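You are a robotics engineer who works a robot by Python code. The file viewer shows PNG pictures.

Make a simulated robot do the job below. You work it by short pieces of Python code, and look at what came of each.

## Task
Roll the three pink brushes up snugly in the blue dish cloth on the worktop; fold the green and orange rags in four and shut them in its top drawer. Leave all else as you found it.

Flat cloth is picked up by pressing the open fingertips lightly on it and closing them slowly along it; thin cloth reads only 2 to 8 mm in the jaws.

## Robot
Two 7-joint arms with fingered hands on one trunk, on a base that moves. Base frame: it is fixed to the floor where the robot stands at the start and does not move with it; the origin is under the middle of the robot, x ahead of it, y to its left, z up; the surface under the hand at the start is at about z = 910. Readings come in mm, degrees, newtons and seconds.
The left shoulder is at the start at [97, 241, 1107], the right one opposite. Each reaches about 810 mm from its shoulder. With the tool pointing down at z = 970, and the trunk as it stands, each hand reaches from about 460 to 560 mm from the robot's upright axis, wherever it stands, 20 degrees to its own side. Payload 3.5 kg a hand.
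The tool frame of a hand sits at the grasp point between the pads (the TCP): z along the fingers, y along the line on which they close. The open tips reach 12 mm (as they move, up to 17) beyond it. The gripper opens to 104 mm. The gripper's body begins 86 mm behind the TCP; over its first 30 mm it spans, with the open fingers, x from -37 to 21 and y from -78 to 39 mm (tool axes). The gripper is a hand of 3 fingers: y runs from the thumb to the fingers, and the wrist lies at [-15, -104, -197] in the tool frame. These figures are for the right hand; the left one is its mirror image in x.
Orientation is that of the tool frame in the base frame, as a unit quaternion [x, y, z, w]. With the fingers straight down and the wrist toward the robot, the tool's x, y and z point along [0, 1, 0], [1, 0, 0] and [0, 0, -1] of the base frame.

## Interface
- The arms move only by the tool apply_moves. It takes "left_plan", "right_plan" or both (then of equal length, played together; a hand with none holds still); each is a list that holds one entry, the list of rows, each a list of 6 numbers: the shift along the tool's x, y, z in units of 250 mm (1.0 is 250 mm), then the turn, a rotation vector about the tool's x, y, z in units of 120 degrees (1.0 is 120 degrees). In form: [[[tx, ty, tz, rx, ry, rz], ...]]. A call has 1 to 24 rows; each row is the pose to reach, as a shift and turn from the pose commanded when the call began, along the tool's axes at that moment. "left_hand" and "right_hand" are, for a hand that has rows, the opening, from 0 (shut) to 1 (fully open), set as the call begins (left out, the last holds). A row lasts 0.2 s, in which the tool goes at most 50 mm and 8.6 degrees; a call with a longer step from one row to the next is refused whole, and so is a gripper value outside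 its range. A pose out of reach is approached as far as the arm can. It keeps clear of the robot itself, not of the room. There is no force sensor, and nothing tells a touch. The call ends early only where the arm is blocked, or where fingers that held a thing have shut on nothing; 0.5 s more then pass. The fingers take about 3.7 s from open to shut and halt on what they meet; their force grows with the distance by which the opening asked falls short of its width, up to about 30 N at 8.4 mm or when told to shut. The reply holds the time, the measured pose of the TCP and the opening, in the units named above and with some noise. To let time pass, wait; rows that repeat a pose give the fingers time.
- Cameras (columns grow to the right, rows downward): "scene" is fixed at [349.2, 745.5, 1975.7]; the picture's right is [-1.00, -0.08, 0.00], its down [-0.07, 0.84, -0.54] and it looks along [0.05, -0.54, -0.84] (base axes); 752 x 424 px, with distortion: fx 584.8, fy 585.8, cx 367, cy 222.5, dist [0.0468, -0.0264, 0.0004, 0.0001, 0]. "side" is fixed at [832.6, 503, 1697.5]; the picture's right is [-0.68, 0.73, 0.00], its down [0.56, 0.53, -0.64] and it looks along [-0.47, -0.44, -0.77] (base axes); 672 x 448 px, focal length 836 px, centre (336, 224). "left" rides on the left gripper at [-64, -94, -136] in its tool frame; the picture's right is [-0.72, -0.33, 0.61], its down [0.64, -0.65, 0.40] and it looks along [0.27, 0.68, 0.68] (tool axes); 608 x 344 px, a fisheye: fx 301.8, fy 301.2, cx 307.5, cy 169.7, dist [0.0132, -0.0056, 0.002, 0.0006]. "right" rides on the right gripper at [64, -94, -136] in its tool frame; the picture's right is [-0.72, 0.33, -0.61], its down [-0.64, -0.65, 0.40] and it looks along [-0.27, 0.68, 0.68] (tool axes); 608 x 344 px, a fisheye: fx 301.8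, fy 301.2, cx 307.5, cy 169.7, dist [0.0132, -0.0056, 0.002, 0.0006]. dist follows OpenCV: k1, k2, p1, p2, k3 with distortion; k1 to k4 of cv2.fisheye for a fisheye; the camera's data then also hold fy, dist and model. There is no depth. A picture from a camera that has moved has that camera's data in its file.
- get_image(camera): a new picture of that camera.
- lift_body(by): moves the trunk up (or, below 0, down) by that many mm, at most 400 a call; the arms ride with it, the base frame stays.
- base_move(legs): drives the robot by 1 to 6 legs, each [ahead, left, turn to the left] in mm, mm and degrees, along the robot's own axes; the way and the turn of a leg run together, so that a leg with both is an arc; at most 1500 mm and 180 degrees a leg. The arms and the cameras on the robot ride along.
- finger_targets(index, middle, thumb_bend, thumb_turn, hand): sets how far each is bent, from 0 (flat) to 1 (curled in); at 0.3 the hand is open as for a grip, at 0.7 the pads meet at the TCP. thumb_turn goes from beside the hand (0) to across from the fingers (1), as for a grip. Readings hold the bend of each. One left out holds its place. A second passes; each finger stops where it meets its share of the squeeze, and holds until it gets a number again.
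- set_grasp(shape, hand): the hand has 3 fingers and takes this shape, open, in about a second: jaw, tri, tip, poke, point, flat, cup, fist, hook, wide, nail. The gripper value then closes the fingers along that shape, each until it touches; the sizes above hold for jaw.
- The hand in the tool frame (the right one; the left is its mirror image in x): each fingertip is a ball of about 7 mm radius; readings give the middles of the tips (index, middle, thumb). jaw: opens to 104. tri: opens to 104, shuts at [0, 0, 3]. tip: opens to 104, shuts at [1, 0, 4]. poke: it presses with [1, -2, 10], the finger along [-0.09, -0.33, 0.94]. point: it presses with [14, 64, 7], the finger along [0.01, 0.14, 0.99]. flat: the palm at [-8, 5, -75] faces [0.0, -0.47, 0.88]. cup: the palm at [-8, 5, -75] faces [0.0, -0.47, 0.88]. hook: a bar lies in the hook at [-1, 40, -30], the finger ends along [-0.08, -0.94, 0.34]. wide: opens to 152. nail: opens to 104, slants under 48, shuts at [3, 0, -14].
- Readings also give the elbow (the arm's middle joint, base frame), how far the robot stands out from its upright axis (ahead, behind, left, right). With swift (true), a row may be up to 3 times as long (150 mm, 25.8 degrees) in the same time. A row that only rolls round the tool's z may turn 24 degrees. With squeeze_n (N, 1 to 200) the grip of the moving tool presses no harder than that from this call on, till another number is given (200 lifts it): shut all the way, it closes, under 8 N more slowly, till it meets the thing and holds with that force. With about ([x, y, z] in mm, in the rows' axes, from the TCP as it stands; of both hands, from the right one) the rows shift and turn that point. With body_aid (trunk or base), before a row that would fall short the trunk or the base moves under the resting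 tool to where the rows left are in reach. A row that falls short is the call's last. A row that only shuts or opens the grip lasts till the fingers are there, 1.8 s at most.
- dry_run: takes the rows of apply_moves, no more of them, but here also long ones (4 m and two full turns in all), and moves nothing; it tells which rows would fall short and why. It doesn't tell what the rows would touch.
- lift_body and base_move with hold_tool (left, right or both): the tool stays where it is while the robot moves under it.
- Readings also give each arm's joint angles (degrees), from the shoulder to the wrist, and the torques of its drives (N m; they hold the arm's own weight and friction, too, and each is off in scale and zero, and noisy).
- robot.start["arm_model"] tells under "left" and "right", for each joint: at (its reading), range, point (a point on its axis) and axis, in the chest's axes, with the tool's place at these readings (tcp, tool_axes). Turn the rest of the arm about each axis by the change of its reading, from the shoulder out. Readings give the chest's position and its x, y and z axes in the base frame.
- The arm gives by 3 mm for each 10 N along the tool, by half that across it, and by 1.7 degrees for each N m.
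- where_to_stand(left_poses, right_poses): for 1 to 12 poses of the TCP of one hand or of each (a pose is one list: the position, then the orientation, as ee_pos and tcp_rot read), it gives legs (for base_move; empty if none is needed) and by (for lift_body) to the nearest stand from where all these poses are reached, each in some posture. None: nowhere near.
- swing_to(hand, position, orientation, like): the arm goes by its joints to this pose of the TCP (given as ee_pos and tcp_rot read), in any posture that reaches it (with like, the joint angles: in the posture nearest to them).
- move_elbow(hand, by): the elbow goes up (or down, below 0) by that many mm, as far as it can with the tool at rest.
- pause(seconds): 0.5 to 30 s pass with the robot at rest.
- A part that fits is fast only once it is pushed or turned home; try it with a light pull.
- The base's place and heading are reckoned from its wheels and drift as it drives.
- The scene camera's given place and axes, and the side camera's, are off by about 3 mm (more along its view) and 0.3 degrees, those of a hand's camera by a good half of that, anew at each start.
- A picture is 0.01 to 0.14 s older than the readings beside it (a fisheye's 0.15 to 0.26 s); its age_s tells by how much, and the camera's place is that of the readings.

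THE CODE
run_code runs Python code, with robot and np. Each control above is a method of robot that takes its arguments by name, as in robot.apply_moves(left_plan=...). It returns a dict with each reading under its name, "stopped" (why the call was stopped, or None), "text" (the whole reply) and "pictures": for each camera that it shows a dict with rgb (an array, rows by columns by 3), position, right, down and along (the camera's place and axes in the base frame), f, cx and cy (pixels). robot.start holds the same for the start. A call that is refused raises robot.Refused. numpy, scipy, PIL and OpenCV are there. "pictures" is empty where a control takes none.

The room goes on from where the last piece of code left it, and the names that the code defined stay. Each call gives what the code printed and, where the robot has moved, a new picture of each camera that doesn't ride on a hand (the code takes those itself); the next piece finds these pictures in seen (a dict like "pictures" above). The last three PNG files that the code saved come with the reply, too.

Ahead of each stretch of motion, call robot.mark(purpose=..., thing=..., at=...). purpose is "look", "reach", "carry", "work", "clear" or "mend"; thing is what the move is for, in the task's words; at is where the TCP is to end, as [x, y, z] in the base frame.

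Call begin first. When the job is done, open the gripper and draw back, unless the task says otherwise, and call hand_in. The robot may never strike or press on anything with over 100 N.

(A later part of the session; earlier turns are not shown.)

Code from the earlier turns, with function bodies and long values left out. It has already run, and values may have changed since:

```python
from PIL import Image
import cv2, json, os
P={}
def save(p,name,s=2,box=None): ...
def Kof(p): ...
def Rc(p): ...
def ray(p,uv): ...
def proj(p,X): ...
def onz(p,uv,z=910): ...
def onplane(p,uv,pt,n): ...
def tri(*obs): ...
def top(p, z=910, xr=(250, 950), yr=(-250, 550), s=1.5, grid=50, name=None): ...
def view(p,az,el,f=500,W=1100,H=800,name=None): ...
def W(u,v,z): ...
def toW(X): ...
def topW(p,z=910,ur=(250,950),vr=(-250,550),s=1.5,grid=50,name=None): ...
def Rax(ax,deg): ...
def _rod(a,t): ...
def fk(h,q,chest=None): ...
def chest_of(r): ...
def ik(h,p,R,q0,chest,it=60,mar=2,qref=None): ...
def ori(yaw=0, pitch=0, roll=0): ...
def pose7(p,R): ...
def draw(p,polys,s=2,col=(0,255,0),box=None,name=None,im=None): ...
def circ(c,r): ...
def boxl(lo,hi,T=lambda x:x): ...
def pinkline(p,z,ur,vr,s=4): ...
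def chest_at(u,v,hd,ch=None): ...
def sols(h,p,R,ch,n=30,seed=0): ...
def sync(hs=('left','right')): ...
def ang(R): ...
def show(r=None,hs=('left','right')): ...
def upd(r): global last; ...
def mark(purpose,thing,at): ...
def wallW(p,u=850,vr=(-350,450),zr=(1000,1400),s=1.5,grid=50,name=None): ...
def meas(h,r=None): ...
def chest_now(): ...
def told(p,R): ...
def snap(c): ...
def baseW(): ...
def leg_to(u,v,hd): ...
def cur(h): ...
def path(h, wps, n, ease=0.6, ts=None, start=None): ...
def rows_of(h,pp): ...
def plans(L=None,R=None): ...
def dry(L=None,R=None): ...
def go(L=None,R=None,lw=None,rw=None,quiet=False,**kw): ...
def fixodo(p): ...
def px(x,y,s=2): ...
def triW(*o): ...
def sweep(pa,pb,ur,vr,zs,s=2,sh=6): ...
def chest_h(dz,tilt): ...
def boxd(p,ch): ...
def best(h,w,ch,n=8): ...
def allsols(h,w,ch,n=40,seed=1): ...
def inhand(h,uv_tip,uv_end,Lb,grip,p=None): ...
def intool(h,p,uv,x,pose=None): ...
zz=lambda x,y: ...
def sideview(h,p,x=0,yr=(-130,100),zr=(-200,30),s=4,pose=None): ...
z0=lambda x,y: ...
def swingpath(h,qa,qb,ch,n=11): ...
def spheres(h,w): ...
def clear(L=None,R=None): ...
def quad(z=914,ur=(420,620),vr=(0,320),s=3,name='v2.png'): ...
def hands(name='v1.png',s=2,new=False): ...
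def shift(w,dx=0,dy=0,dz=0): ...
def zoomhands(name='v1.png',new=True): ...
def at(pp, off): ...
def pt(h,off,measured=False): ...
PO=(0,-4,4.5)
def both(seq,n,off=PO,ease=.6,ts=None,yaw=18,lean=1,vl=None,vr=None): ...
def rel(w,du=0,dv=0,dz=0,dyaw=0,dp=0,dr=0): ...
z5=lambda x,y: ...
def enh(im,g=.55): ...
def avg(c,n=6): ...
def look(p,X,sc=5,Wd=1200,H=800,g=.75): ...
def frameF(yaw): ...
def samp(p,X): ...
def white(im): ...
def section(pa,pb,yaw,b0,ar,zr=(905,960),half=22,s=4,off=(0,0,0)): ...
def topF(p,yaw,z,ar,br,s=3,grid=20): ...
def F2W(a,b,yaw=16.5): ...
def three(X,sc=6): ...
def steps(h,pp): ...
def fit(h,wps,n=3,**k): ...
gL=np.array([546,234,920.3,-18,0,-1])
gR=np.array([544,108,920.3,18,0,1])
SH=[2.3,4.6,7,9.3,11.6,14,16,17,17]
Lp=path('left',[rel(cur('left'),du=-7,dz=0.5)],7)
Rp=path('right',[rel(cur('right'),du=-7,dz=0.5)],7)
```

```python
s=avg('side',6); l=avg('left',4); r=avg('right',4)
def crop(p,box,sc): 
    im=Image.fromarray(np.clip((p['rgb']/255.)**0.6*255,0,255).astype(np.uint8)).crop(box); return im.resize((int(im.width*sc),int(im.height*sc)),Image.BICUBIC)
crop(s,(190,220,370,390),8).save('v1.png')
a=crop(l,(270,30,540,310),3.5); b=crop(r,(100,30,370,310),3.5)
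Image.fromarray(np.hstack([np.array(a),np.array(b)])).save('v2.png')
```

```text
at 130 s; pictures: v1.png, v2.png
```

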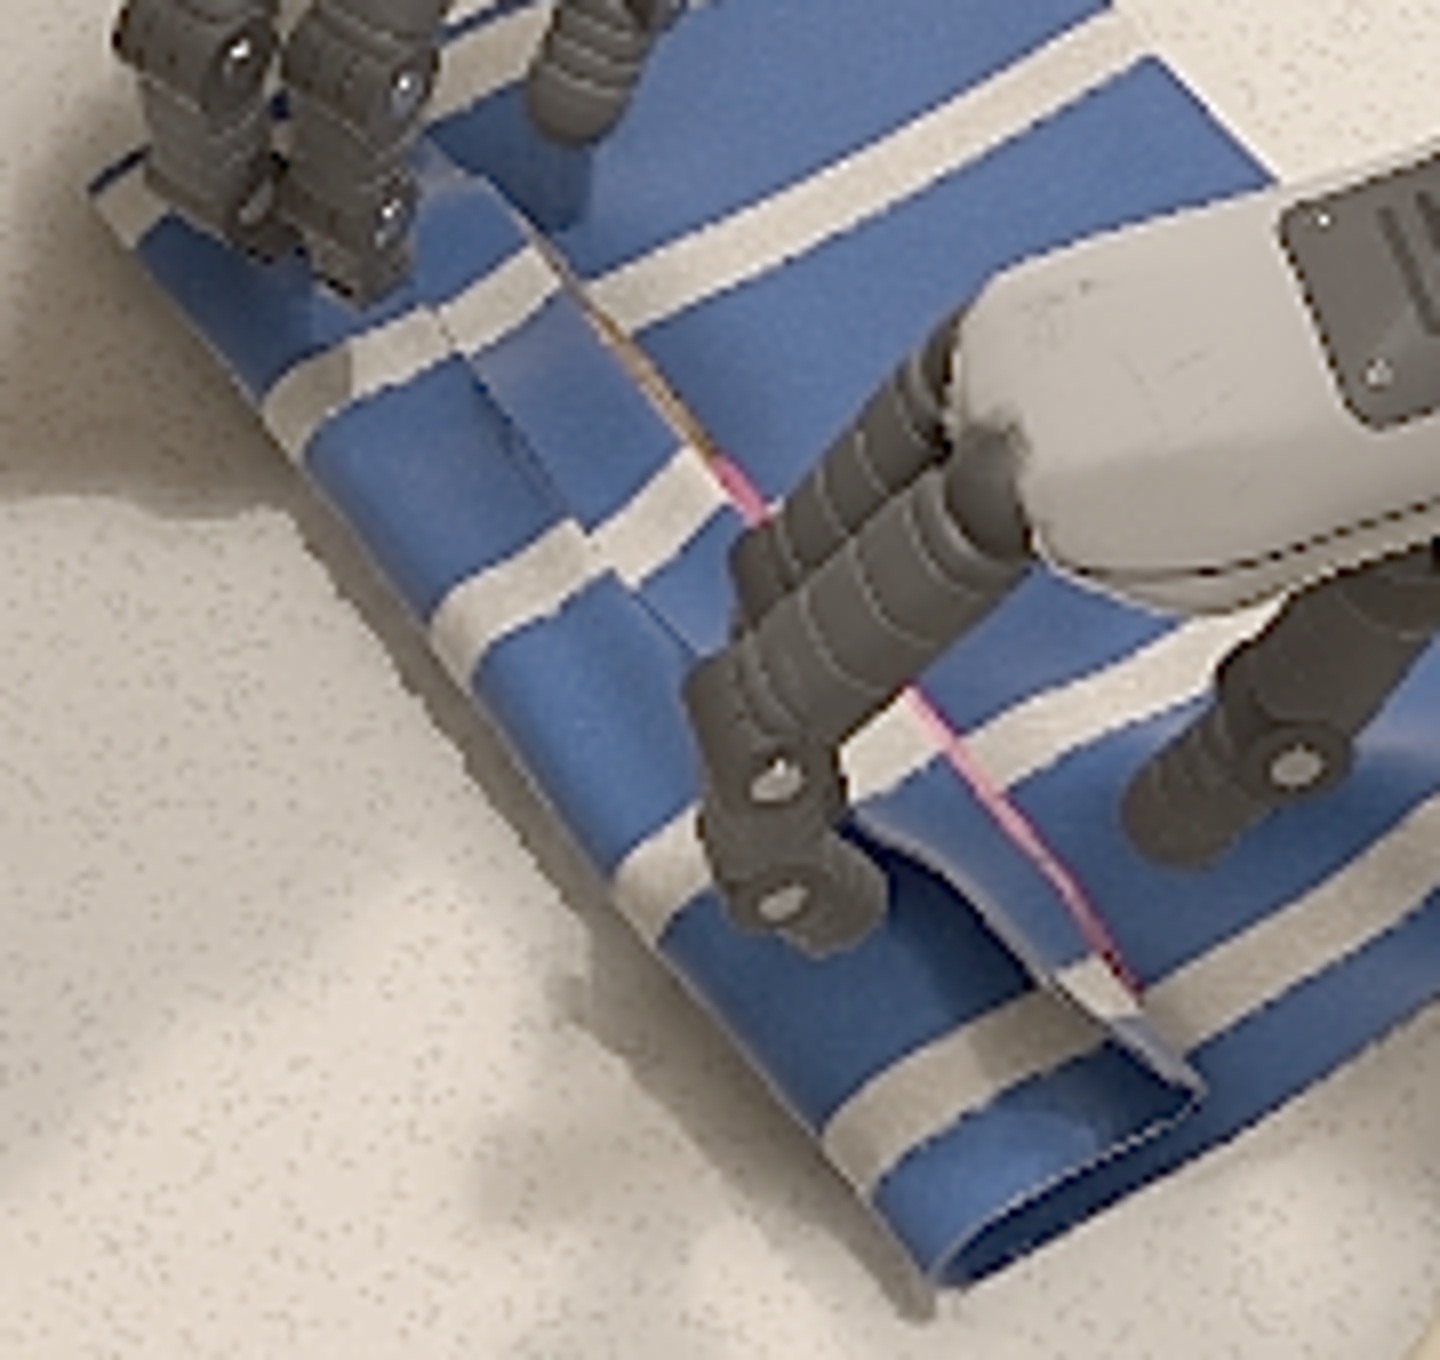

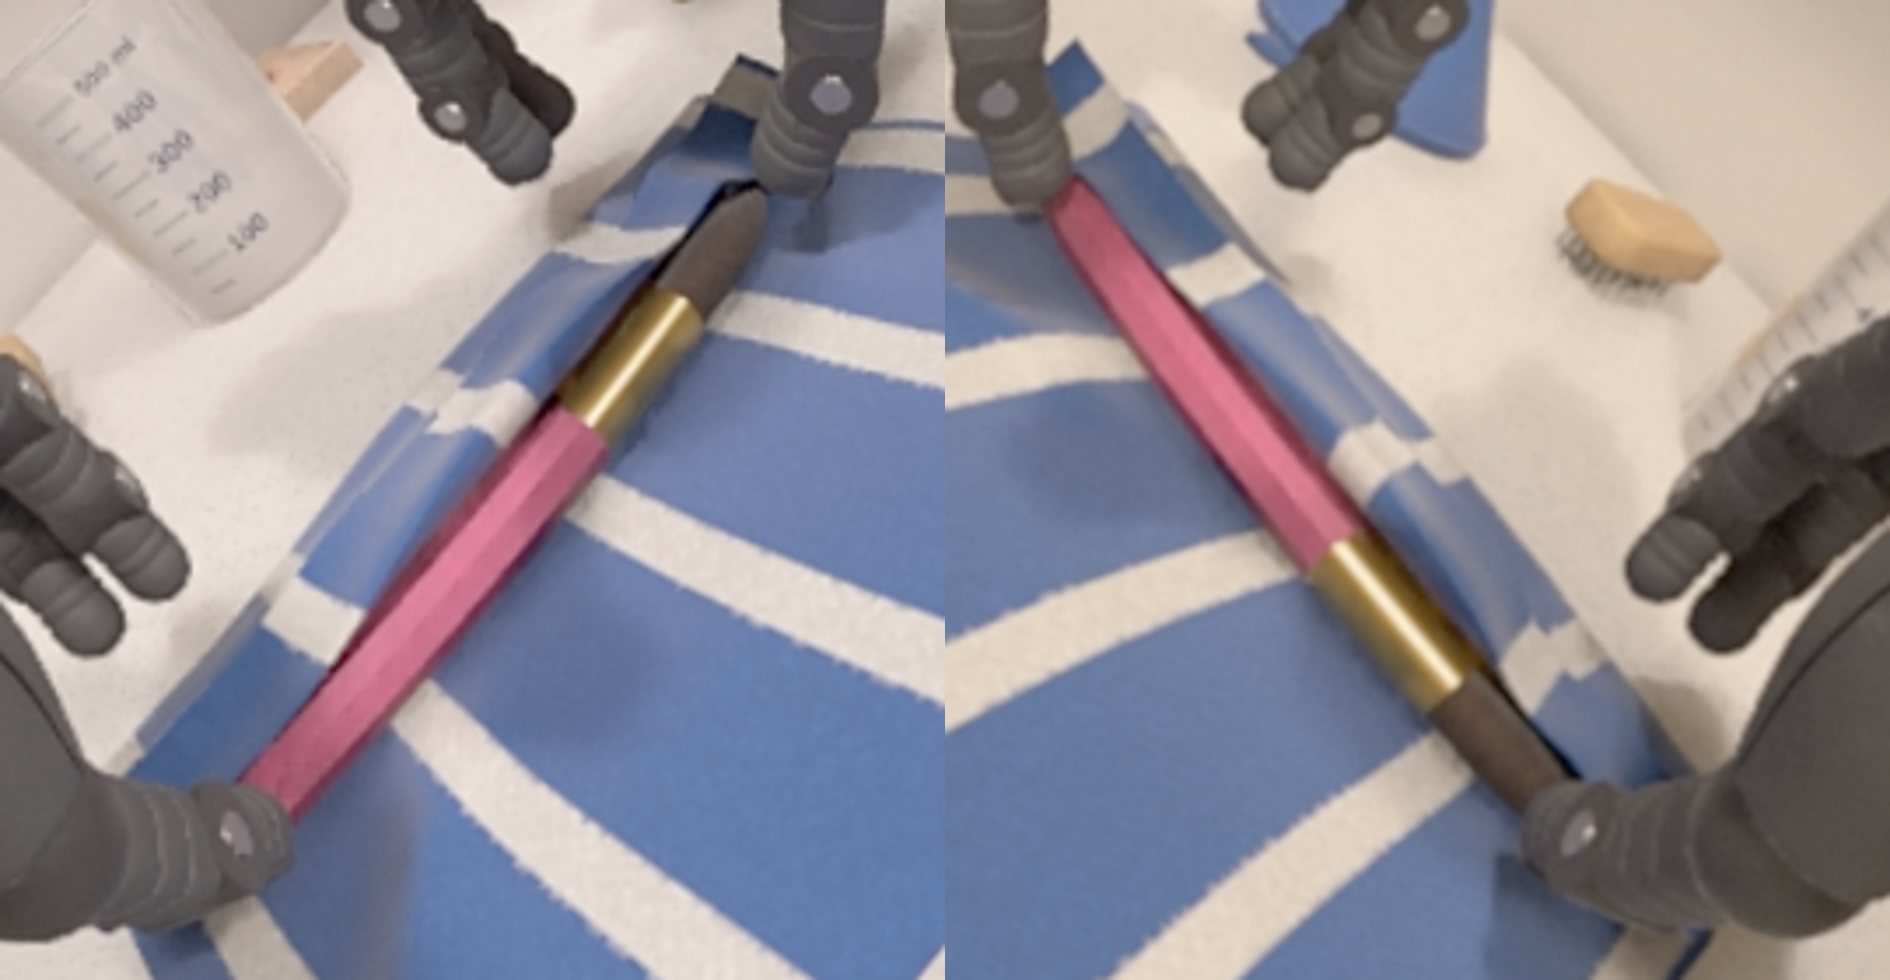

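```python
S=lambda x,y:(190+x/8-.44,220+y/8-.44); Lq=lambda x,y:(270+x/3.5-.36,30+y/3.5-.36); Rq=lambda x,y:(100+(x-945)/3.5-.36,30+y/3.5-.36)
print('corner L',triW((s,S(1195,1085)),(r,Rq(1078,40))))
print('stripe 257',triW((s,S(1055,978)),(r,Rq(1128,110))))
print('stripe 160 a',triW((s,S(635,583)),(l,Lq(425,433)),(r,Rq(1375,418))))
print('stripe 160 b',triW((s,S(595,545)),(l,Lq(465,385)),(r,Rq(1420,470))))
print('stripe 215',triW((l,Lq(265,610)),(r,Rq(1235,245))))
print('corner R',triW((l,Lq(742,57)),(P['scene'],(352,196))) )
three(W(460,250,930),1) if False else None
```

```text
corner L (array([457.6, 285.4, 938.8]), [3.7, 3.7])
stripe 257 (array([461. , 261.4, 936.7]), [2.0, 2.0])
stripe 160 a (array([467.9, 172.7, 931.7]), [1.0, 0.9, 0.9])
stripe 160 b (array([468.7, 160.6, 930.5]), [3.3, 1.7, 2.0])
stripe 215 (array([463.7, 217.9, 935.4]), [0.5, 0.5])
corner R (array([428.5,  97.6, 952.7]), [6.1, 6.1])
at 130 s; pictures: none, as the robot has not moved
```

```python
FL=(2.5,27,4); FR=(-2.5,27,4)
sl=pt('left',FL); sr=pt('right',FR); print(sl,sr)
def arc(uA,v,sg):
    w=[(uA+29,v,945,8),(uA+24,v,937.2,-1),(uA+10,v,936.3,-2),(uA,v,936.3,-2),(uA-10,v,933.5,-3),(uA-19,v,928,-3),(uA-38,v-sg*4,933,-1)]
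    return [(u,vv,z,-18*sg,p,-sg) for u,vv,z,p in w]
hL=shift(np.array([362,234,938,-18,2.2,-1]),*FL); hR=shift(np.array([358,108,938,18,2.2,1]),*FR)
ts=[3,5.5,8,10,12,14,16.5,20]
Lp=at(path('left',arc(455,245,1)+[hL],22,ease=.2,ts=ts,start=sl),FL); Rp=at(path('right',arc(449.5,98,-1)+[hR],22,ease=.2,ts=ts,start=sr),FR)
print(steps('left',Lp),steps('right',Rp)); clear(Lp,Rp); dry(Lp,Rp)
print(np.round([shift(w,0,-27.5,3)[:3] for w in Lp[:6]],1))
```

```text
[475.9 234.  952.5 -18.   22.   -1. ] [475.9 108.  952.5  18.   22.    1. ]
(np.float64(8.076857919141405), np.float64(4.05044610432448)) (np.float64(8.101813627484637), np.float64(4.05044610432448))
clear {'l-soap': (29, 3, 10), 'hands': (30, 21, (0, 0))}
DRY: every row is in reach
left fingertips at the last pose, as now bent (base frame): [[424.0, 150.0, 935.0], [432.0, 165.0, 935.0], [379.0, 182.0, 934.0]]
right fingertips at the last pose, as now bent (base frame): [[401.0, 55.0, 935.0], [404.0, 38.0, 935.0], [348.0, 42.0, 934.0]]
[[429.1 251.8 934.8]
 [430.8 255.8 936.4]
 [431.7 258.6 937.7]
 [431.6 259.4 938.7]
 [430.1 259.5 939.1]
 [427.7 259.5 939.2]]
at 130 s; pictures: scene, side
```

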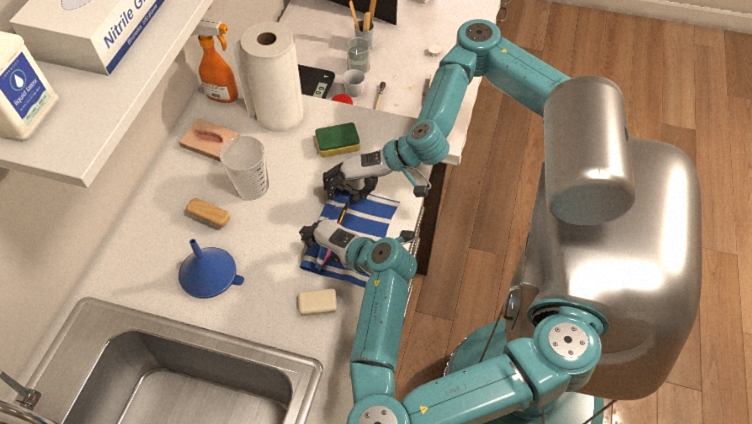

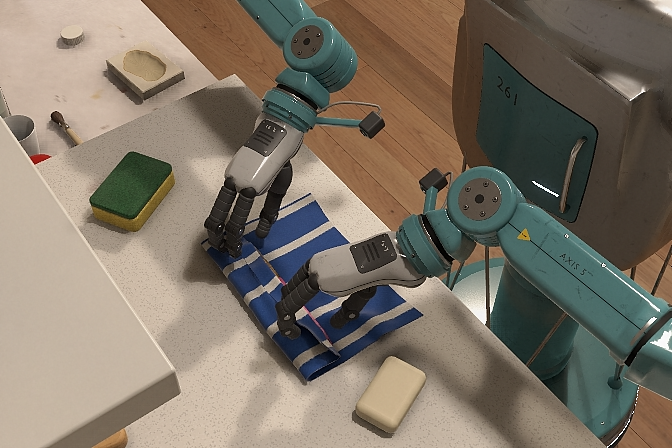

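```python
mark('work','blue dish cloth',W(360,171,938))
go(L=Lp,R=Rp)
hands('v1.png',new=True)
quad(911,(310,530),(40,320))
```

```text
t 134.9 stopped: None base [-65.4, 186.4, -11.3] chest [13.0, 168.1, 1112.0] [0.9571, -0.1941, -0.215]
  left W [361.7 233.6 938.3] ypr [-18.    2.   -1.2] err [-0.3 -0.4  0.3] w 36.9 q [102.9, 39.0, -85.1, 132.8, 56.0, -83.5, 78.0] elb [ 258.3  572.5 1112. ]
     tips [[-6.2, 27.2, 4.0], [10.2, 26.8, 4.0], [-0.1, -27.8, 2.8]] bend [0.55, 0.55, 0.56, 1.0] tq [11.29, -1.84, 5.77, 0.05, -0.53, 0.11, 0.01]
  right W [357.5 107.7 937.6] ypr [18.   2.2  0.9] err [-0.5 -0.3 -0.4] w 39.9 q [109.8, 33.1, -92.4, 130.6, -123.1, 79.9, -96.6] elb [ 262.3 -216.7 1141. ]
     tips [[6.0, 26.5, 4.4], [-11.2, 27.3, 3.3], [0.2, -28.1, 3.2]] bend [0.55, 0.55, 0.54, 1.0] tq [12.11, -0.23, 6.2, 0.09, -0.43, -0.02, 0.06]
at 135 s; pictures: scene, side, v1.png, v2.png
```

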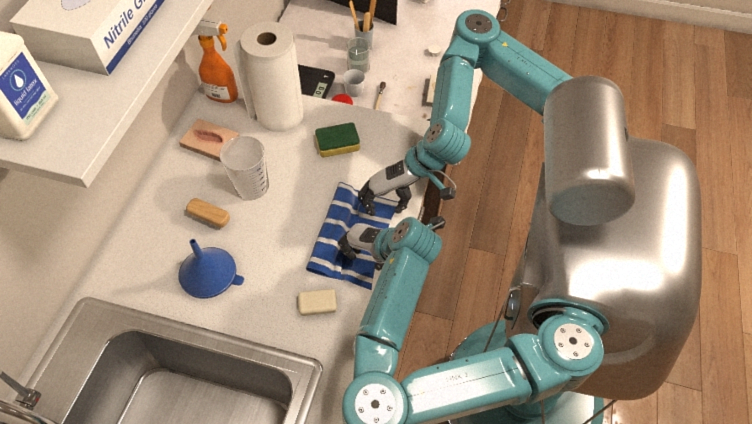

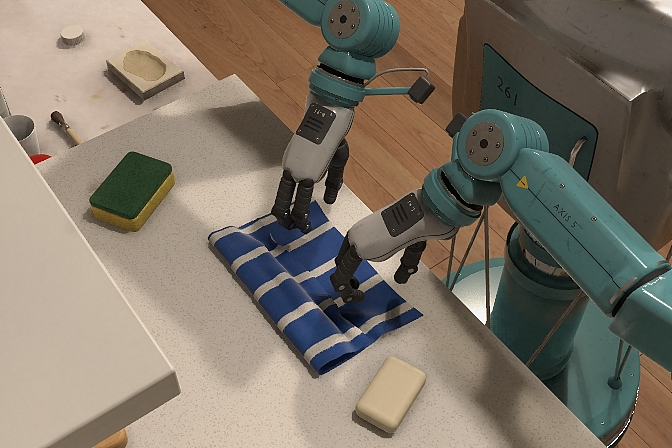

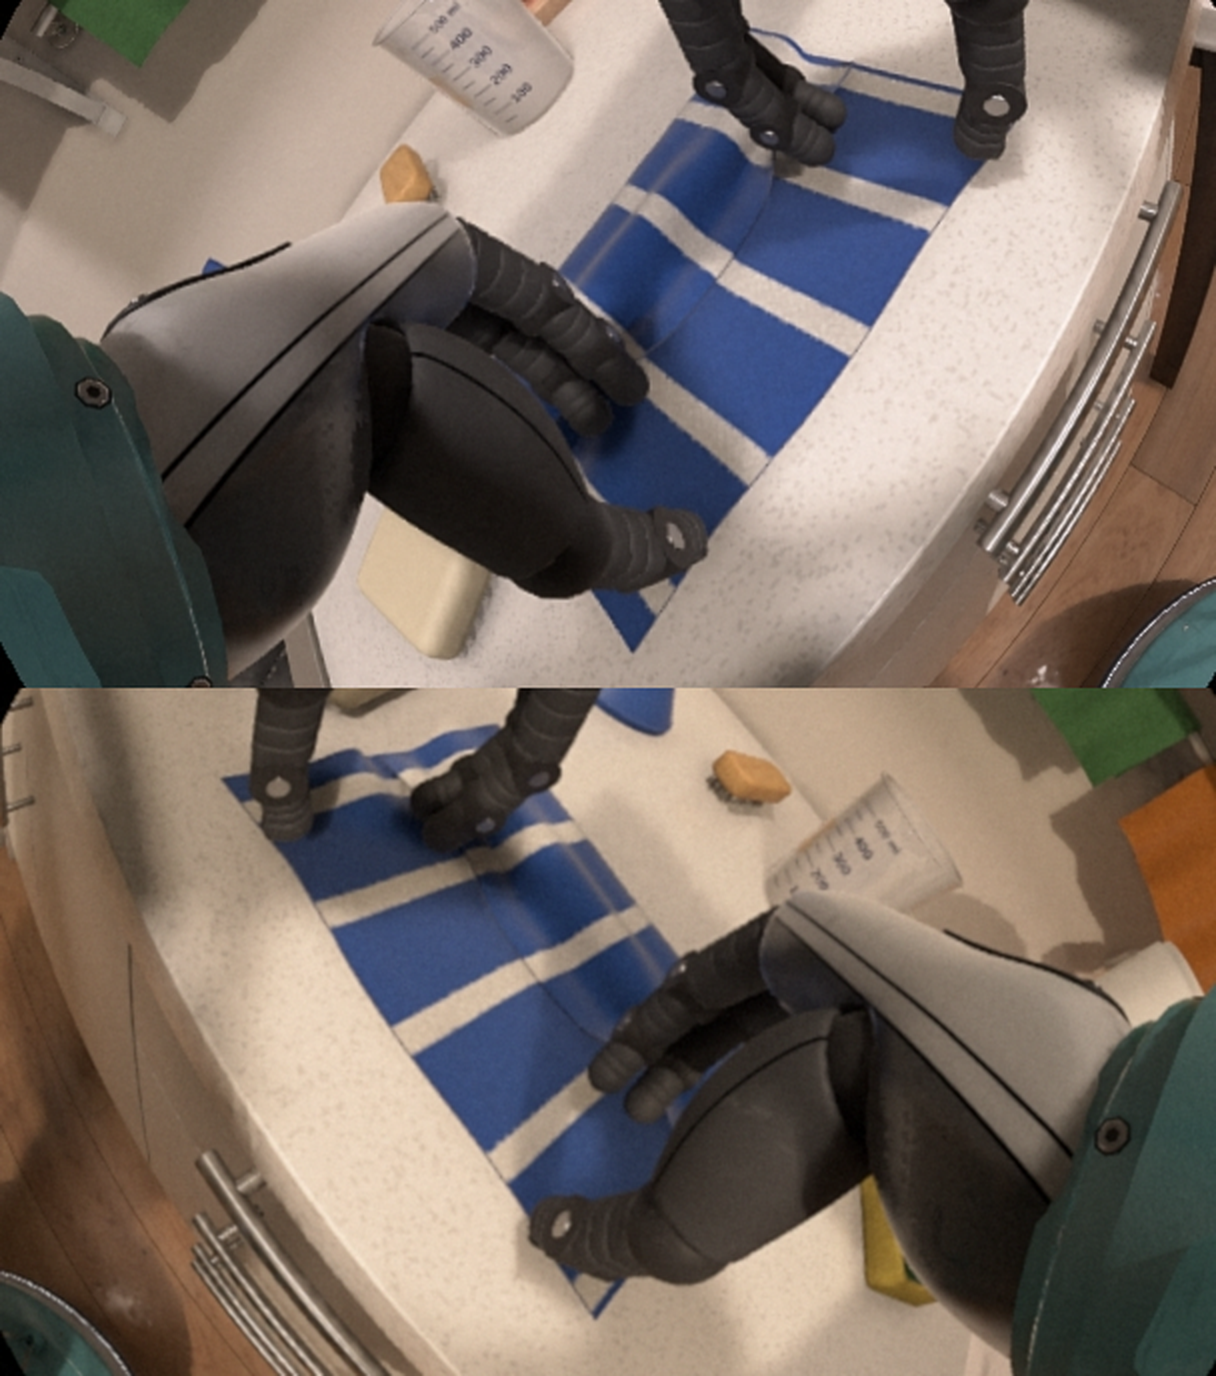

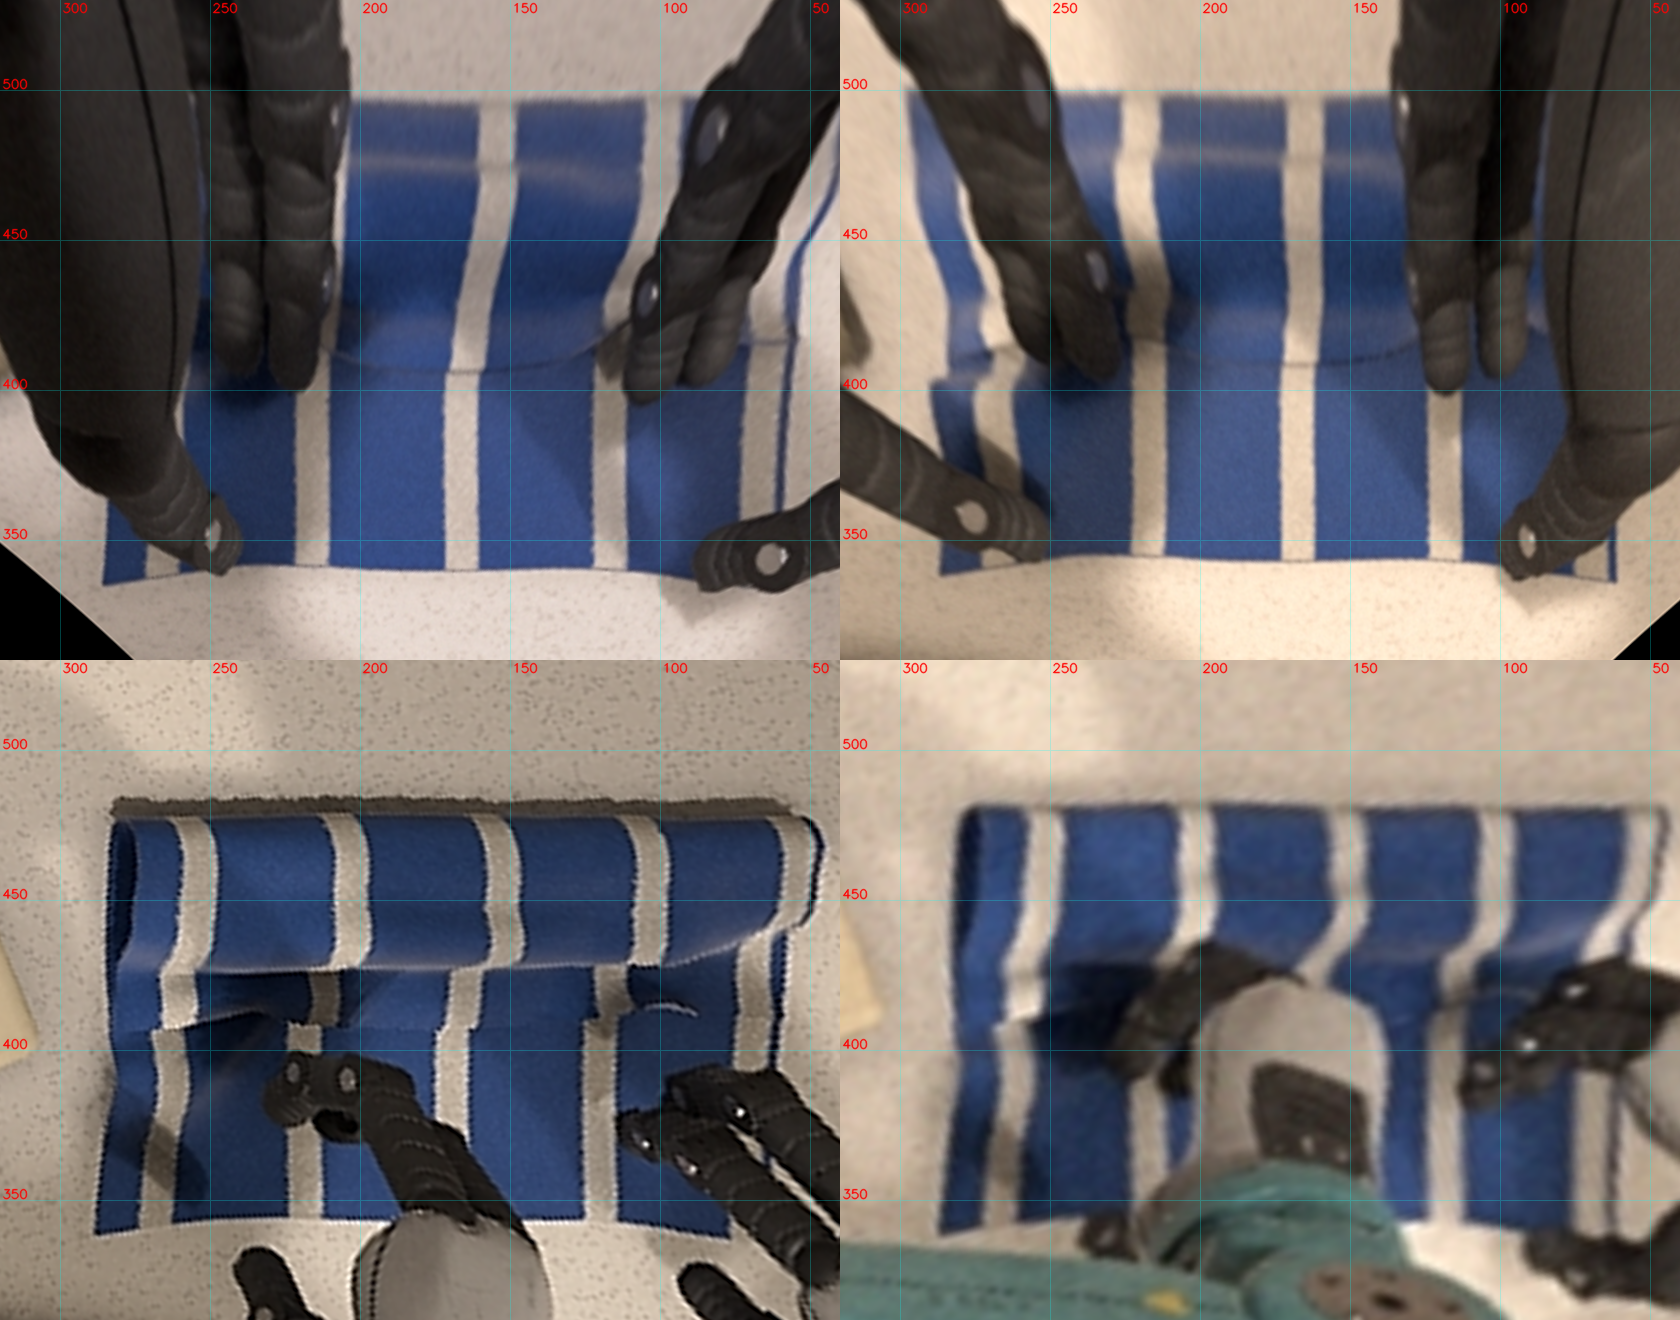

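```python
TH=(0,-27.8,3)
def cyc(uA,v,sg):
    w=[(385,v+sg*3,933,12),(uA-27,v,925,20),(uA-19.5,v,921.6,22)]
    for ph in (-78,-64,-50,-36,-22,-8):
        a=np.radians(ph); w.append((uA+1.15*15.5*np.radians(ph+78)+15.5*np.sin(a),v,918.5+15.5*np.cos(a)+.5*(ph>-30),22))
    return [(u,vv,z,-18*sg,p,-sg) for u,vv,z,p in w]
ts=[3,5.5,7.2,8.5,10.5,12.5,14.5,16.5,18.5]
Lp=at(path('left',cyc(440,237,1),21,ease=.2,ts=ts,start=pt('left',TH)),TH); Rp=at(path('right',cyc(441.5,111,-1),21,ease=.2,ts=ts,start=pt('right',TH)),TH)
print(steps('left',Lp),steps('right',Rp)); clear(Lp,Rp); dry(Lp,Rp)
print(np.round([np.r_[shift(w,*TH)[[0,2]],shift(w,*FL)[[0,2]]] for w in Lp],1))
```

```text
(np.float64(13.412352405122109), np.float64(3.178424435779561)) (np.float64(14.816050007325059), np.float64(3.178424435779561))
clear {'hands': (31, 0, (0, 0))}
DRY: every row is in reach
left fingertips at the last pose, as now bent (base frame): [[542.0, 123.0, 954.0], [550.0, 138.0, 954.0], [500.0, 153.0, 934.0]]
right fingertips at the last pose, as now bent (base frame): [[526.0, 41.0, 954.0], [530.0, 25.0, 954.0], [477.0, 29.0, 934.0]]
[[349.2 933.9 402.  937.2]
 [362.5 933.7 415.1 939.4]
 [375.1 933.4 427.4 941.6]
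 [386.9 932.9 438.7 943.7]
 [398.4 930.5 449.6 944.3]
 [408.5 926.8 458.9 943.4]
 [415.  924.1 464.9 942.4]
 [419.1 921.9 468.6 941.3]
 [422.6 921.6 472.  941.2]
 [425.6 921.9 475.1 941.4]
 [428.3 923.7 477.8 943.2]
 [431.1 925.7 480.5 945.2]
 [434.1 927.2 483.6 946.8]
 [437.3 928.7 486.8 948.2]
 [440.6 929.9 490.  949.5]
 [443.9 931.  493.4 950.6]
 [447.2 932.2 496.7 951.7]
 [450.5 933.1 499.9 952.7]
 [453.6 933.7 503.1 953.3]
 [456.7 934.1 506.1 953.7]
 [459.6 934.3 509.1 953.9]]
at 135 s; pictures: scene, side
```

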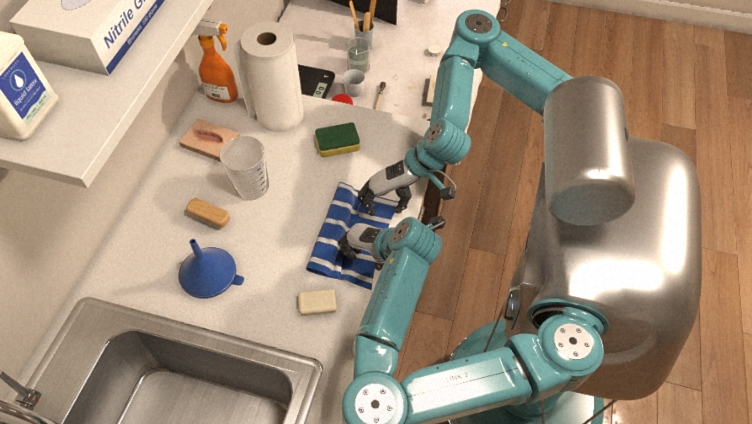

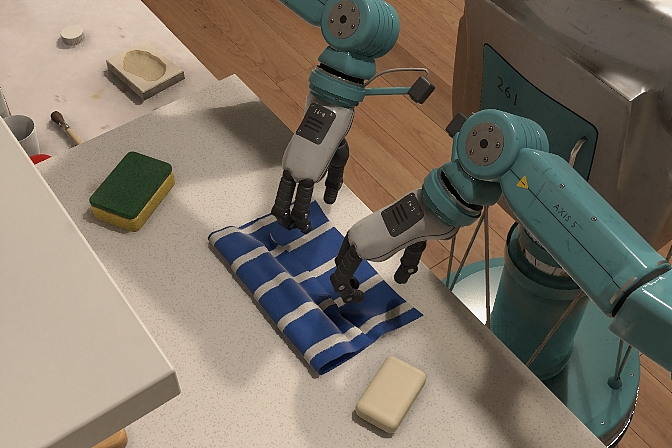

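```python
Lp[12:,2]+=.4; Rp[12:,2]+=.4
mark('mend','blue dish cloth',W(477,174,946))
go(L=Lp[:18],R=Rp[:18])
hands('v1.png',new=True)
quad(911,(310,530),(40,320))
```

```text
t 139.1 stopped: None base [-65.4, 186.4, -11.3] chest [12.7, 168.2, 1112.6] [0.9573, -0.1941, -0.2143]
  left W [474.2 229.3 947.6] ypr [-18.3  21.9  -0.7] err [ 0.2 -0.1  0.9] w 36.9 q [98.0, 40.3, -88.5, 121.7, 30.7, -67.6, 75.6] elb [ 253.2  577.7 1090. ]
     tips [[-6.2, 27.2, 4.0], [10.2, 26.8, 4.0], [-0.1, -27.8, 2.8]] bend [0.55, 0.55, 0.56, 1.0] tq [11.78, -0.97, 5.88, 0.48, -0.74, 0.25, 0.07]
  right W [474.7 118.6 947.2] ypr [18.1 21.8  0.9] err [-0.7  0.1  0.5] w 39.6 q [104.2, 33.2, -95.4, 118.0, -148.6, 66.4, -98.4] elb [ 264.4 -217.3 1114. ]
     tips [[6.0, 26.5, 4.4], [-11.2, 27.3, 3.3], [0.1, -26.3, 3.1]] bend [0.55, 0.55, 0.55, 1.0] tq [12.42, 0.12, 6.26, 0.78, -0.76, -0.18, 0.17]
at 139 s; pictures: scene, side, v1.png, v2.png
```

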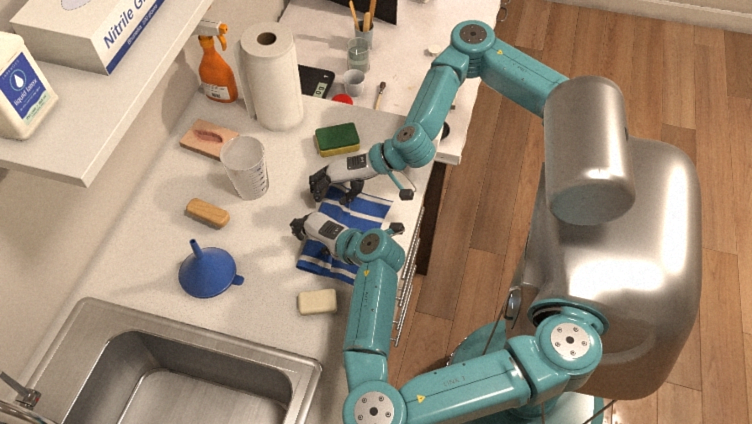

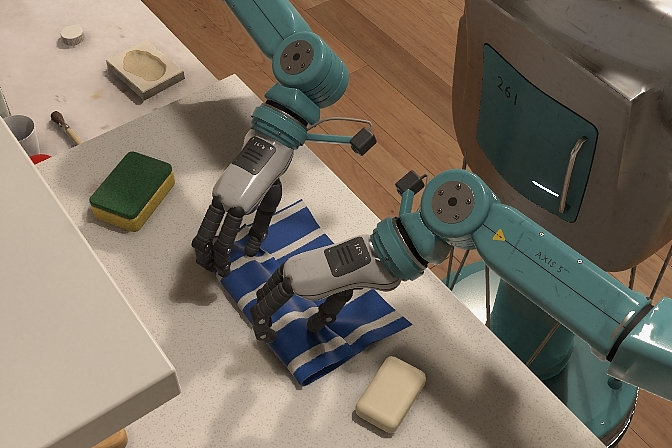

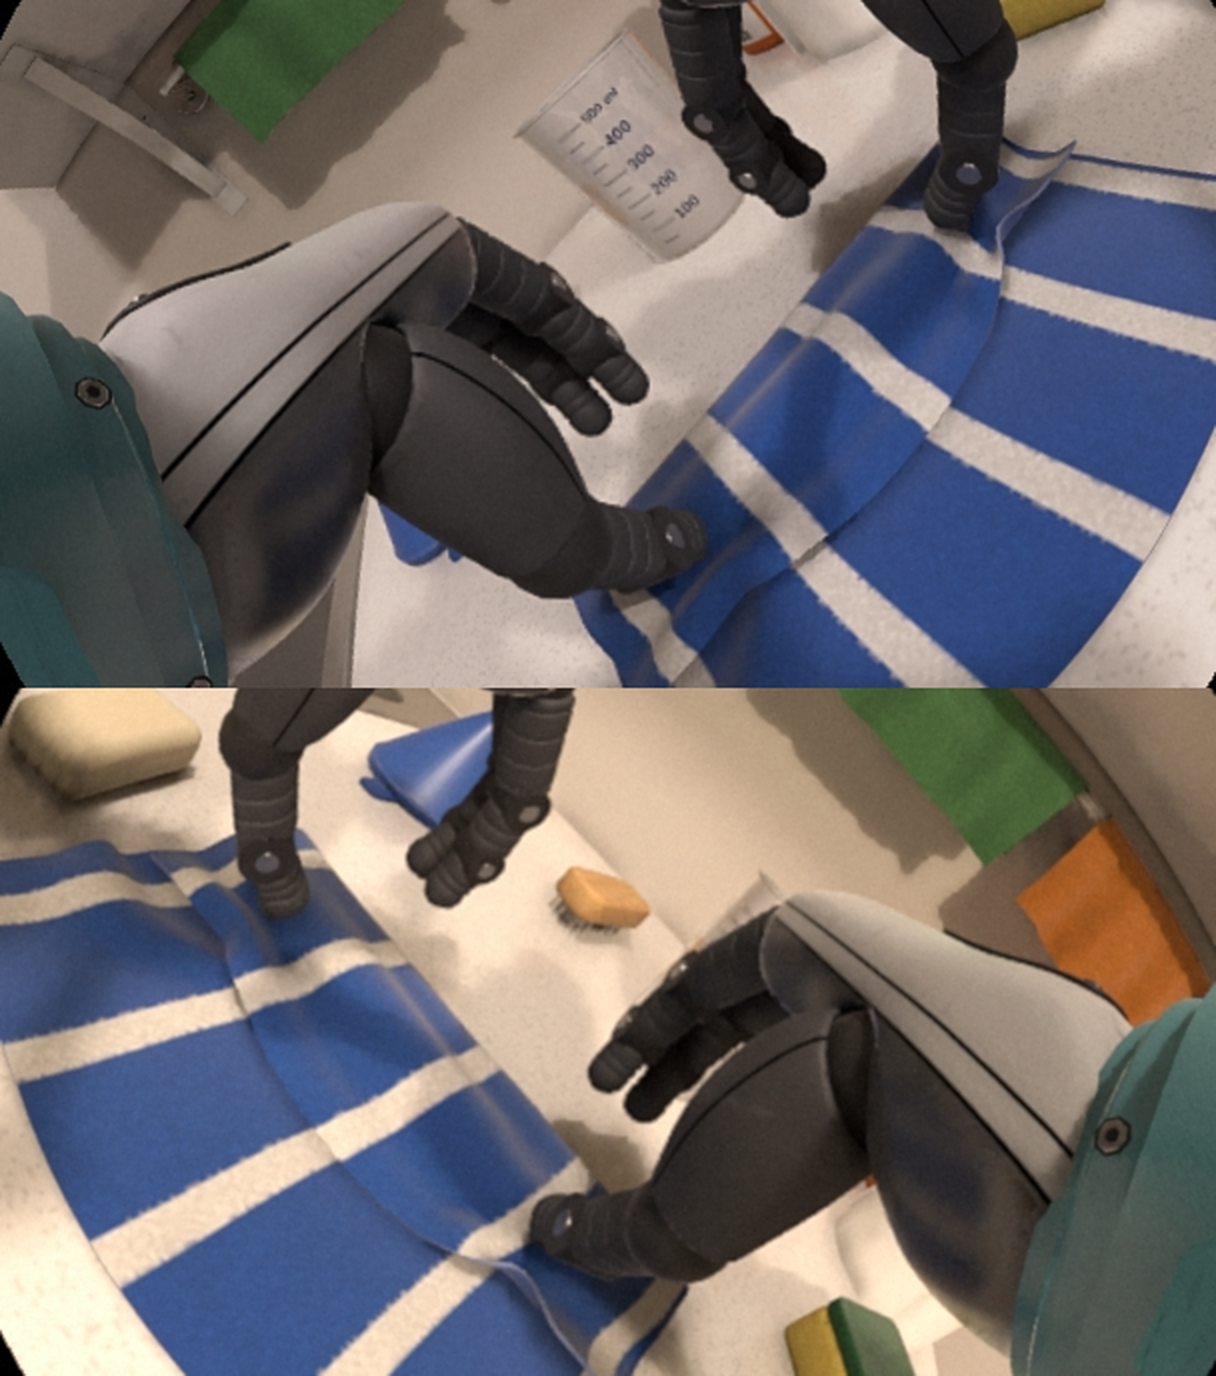

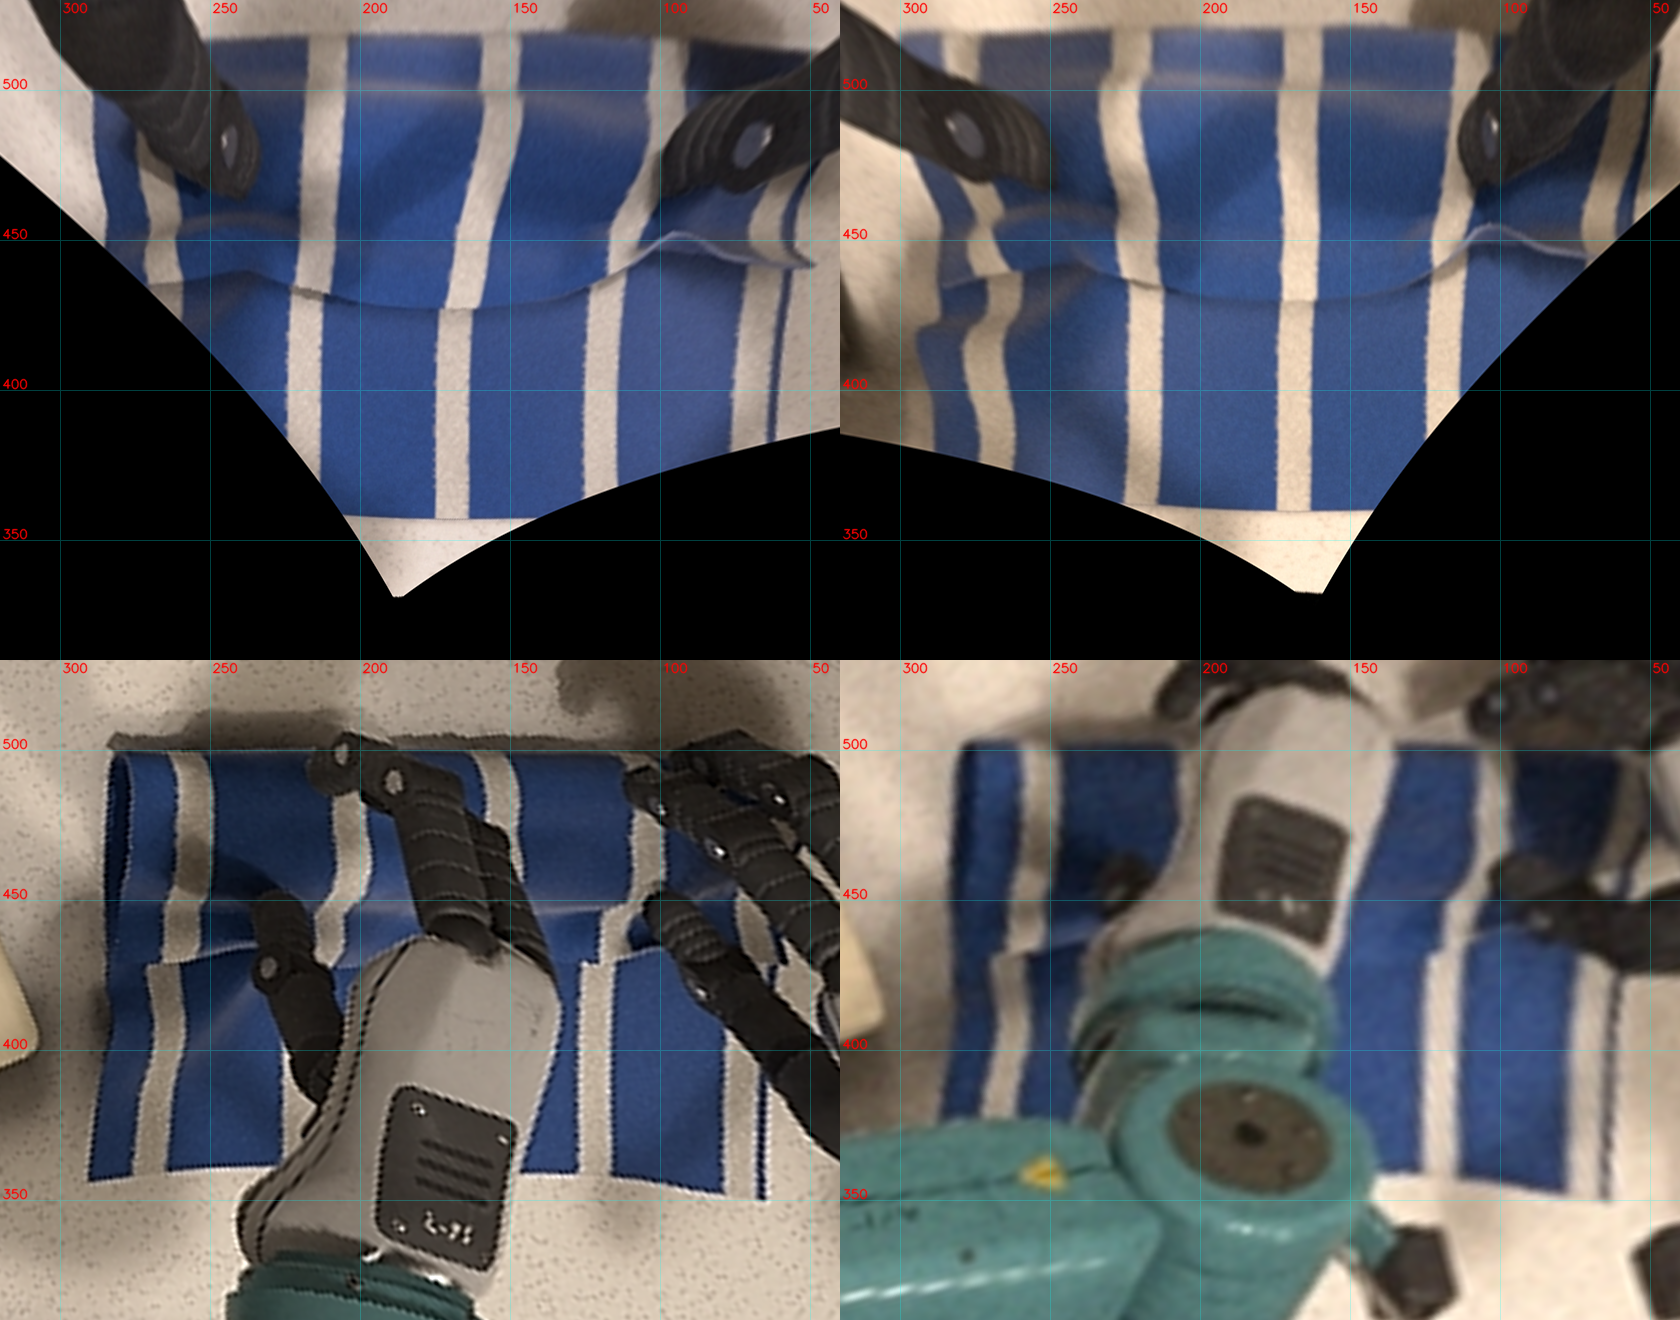

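```python
l=avg('left',4); r=avg('right',4); print(toW(l['position']),toW(r['position']))
```

```text
[ 322.7  213.8 1038.8] [ 324.3  134.  1039.1]
at 139 s; pictures: none, as the robot has not moved
```

```python
def planeview(p,v,ur,zr,s=6):
    # resample picture onto the vertical plane v=const; right = +u
    us=np.arange(ur[0],ur[1],1/s); zs=np.arange(zr[1],zr[0],-1/s); U,Z=np.meshgrid(us,zs)
    Rw=np.array([W(1,0,0),W(0,1,0),W(0,0,1)])
    uv=proj(p,np.c_[U.ravel(),np.full(U.size,v),Z.ravel()]@Rw).astype(np.float32).reshape(*U.shape,2)
    return cv2.remap(p['rgb'],uv[...,0],uv[...,1],cv2.INTER_CUBIC)
def stripes(p,ur,vr,s=4):
    im=topW(p,911,ur,vr,s,0).astype(float); wht=(im[...,0]+5)/(im[...,2]+5)   # red/blue ratio: high on stripes and table
    return cv2.GaussianBlur(wht,(0,0),1.2),im
def profile(pa,pb,v0,ur=(380,530),win=16):
    s=4; vr=(v0-45,v0+45); out=[]; curves=[]
    for p in (pa,pb):
        w,im=stripes(p,ur,vr,s); c=[]; vc=v0
        for row in range(w.shape[0]-1,-1,-2):
            u=ur[1]-(row+.5)/s; vs=vr[1]-(np.arange(w.shape[1])+.5)/s
            m=(abs(vs-vc)<win)&(w[row]>.85)&(im[row].sum(1)>250)
            if 6*s<m.sum()<19*s:
                vc=vs[m].mean(); c.append((u,vc))
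        curves.append(np.array(c))
    A,B=curves; ca=toW(pa['position']); cb=toW(pb['position'])
    for u,v in A:
        zs=np.arange(900,960,.1); X=ca+(np.array([u,v,911])-ca)*((zs-ca[2])/(911-ca[2]))[:,None]
        Y=cb+(X-cb)*((911-cb[2])/(zs-cb[2]))[:,None]
        vb=np.interp(Y[:,0],B[:,0],B[:,1],left=np.nan,right=np.nan); e=abs(vb-Y[:,1])
        if np.isfinite(e).any() and np.nanmin(e)<.3: out.append(X[np.nanargmin(e)])
    return np.array(out)
def plotprof(prs,ur=(380,530),zr=(900,950),s=8,name='v1.png'):
    im=np.full(((zr[1]-zr[0])*s,(ur[1]-ur[0])*s,3),255,np.uint8)
    for u in range(ur[0],ur[1],10): cv2.line(im,((u-ur[0])*s,0),((u-ur[0])*s,9999),(220,220,220)); cv2.putText(im,str(u),((u-ur[0])*s+2,12),0,.4,(0,0,0))
    for z in range(zr[0],zr[1],5): cv2.line(im,(0,(zr[1]-z)*s),(9999,(zr[1]-z)*s),(220,220,220)); cv2.putText(im,str(z),(2,(zr[1]-z)*s-2),0,.4,(0,0,0))
    for pr,c in zip(prs,[(255,0,0),(0,160,0),(0,0,255),(200,0,200)]):
        for x in pr: cv2.circle(im,(int((x[0]-ur[0])*s),int((zr[1]-x[2])*s)),2,c,-1)
    Image.fromarray(im).save(name)
prs=[profile(l,r,v0) for v0 in (219,169,120)]
plotprof(prs)
```

```text
at 139 s; pictures: v1.png
```

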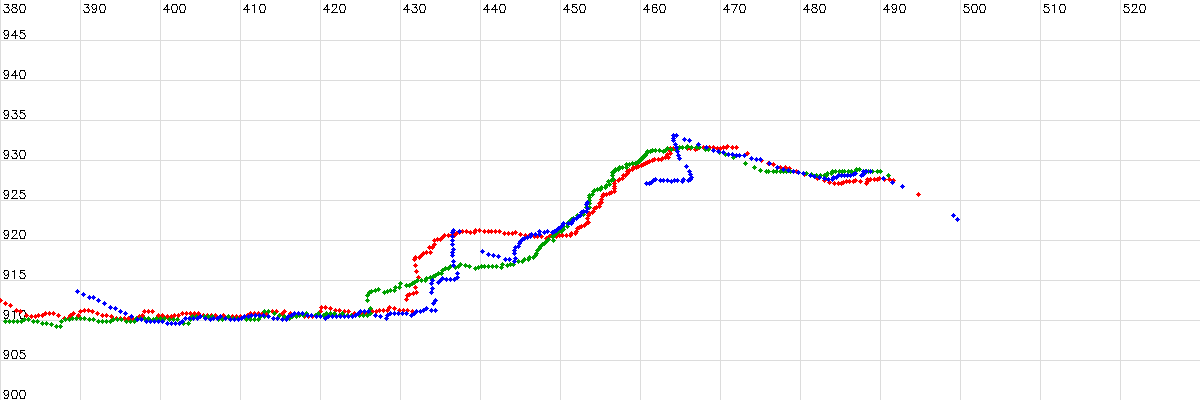

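```python
def thumbs(seq,n,ts=None,ease=.3,dR=(0,0)):
    Lp=at(path('left',[(u,237,z,-18,22,-1) for u,z in seq],n,ease,ts,start=pt('left',TH)),TH)
    Rp=at(path('right',[(u+dR[0],111,z+dR[1],18,22,1) for u,z in seq],n,ease,ts,start=pt('right',TH)),TH)
    return Lp,Rp
print(pt('left',TH),pt('right',TH))
Lp,Rp=thumbs([(452,938.5),(459,939.5),(461,936)],6,dR=(-1,0))
go(L=Lp,R=Rp)
l=avg('left',2); r=avg('right',2); plotprof([profile(l,r,v0,ur=(400,550)) for v0 in (219,169,120)],ur=(400,550))
quad(911,(330,550),(40,320))
```

```text
[450.5 237.  933.5 -18.   22.   -1. ] [452.  111.  933.5  18.   22.    1. ]
t 140.5 stopped: None base [-65.4, 186.4, -11.3] chest [12.9, 168.1, 1112.5] [0.9572, -0.1941, -0.2145]
  left W [484.8 229.2 949.3] ypr [-18.1  21.8  -0.8] err [ 0.3 -0.2  0.1] w 36.9 q [98.1, 39.7, -88.1, 119.3, 31.7, -66.2, 74.2] elb [ 254.8  574.9 1091. ]
     tips [[-6.2, 27.2, 4.0], [10.2, 26.8, 4.0], [-0.1, -27.8, 2.8]] bend [0.55, 0.55, 0.56, 1.0] tq [11.89, -0.95, 6.29, 0.84, -0.82, 0.19, 0.08]
  right W [483.  118.3 949.2] ypr [18.1 21.8  0.9] err [-0.4 -0.3  0. ] w 39.6 q [104.4, 32.9, -95.2, 116.2, -147.8, 65.2, -99.5] elb [ 265.2 -216.1 1115. ]
     tips [[6.0, 26.5, 4.4], [-11.2, 27.3, 3.3], [0.1, -26.3, 3.1]] bend [0.55, 0.55, 0.55, 1.0] tq [12.83, 0.74, 6.36, 1.06, -0.69, -0.22, 0.16]
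at 141 s; pictures: scene, side, v1.png, v2.png
```

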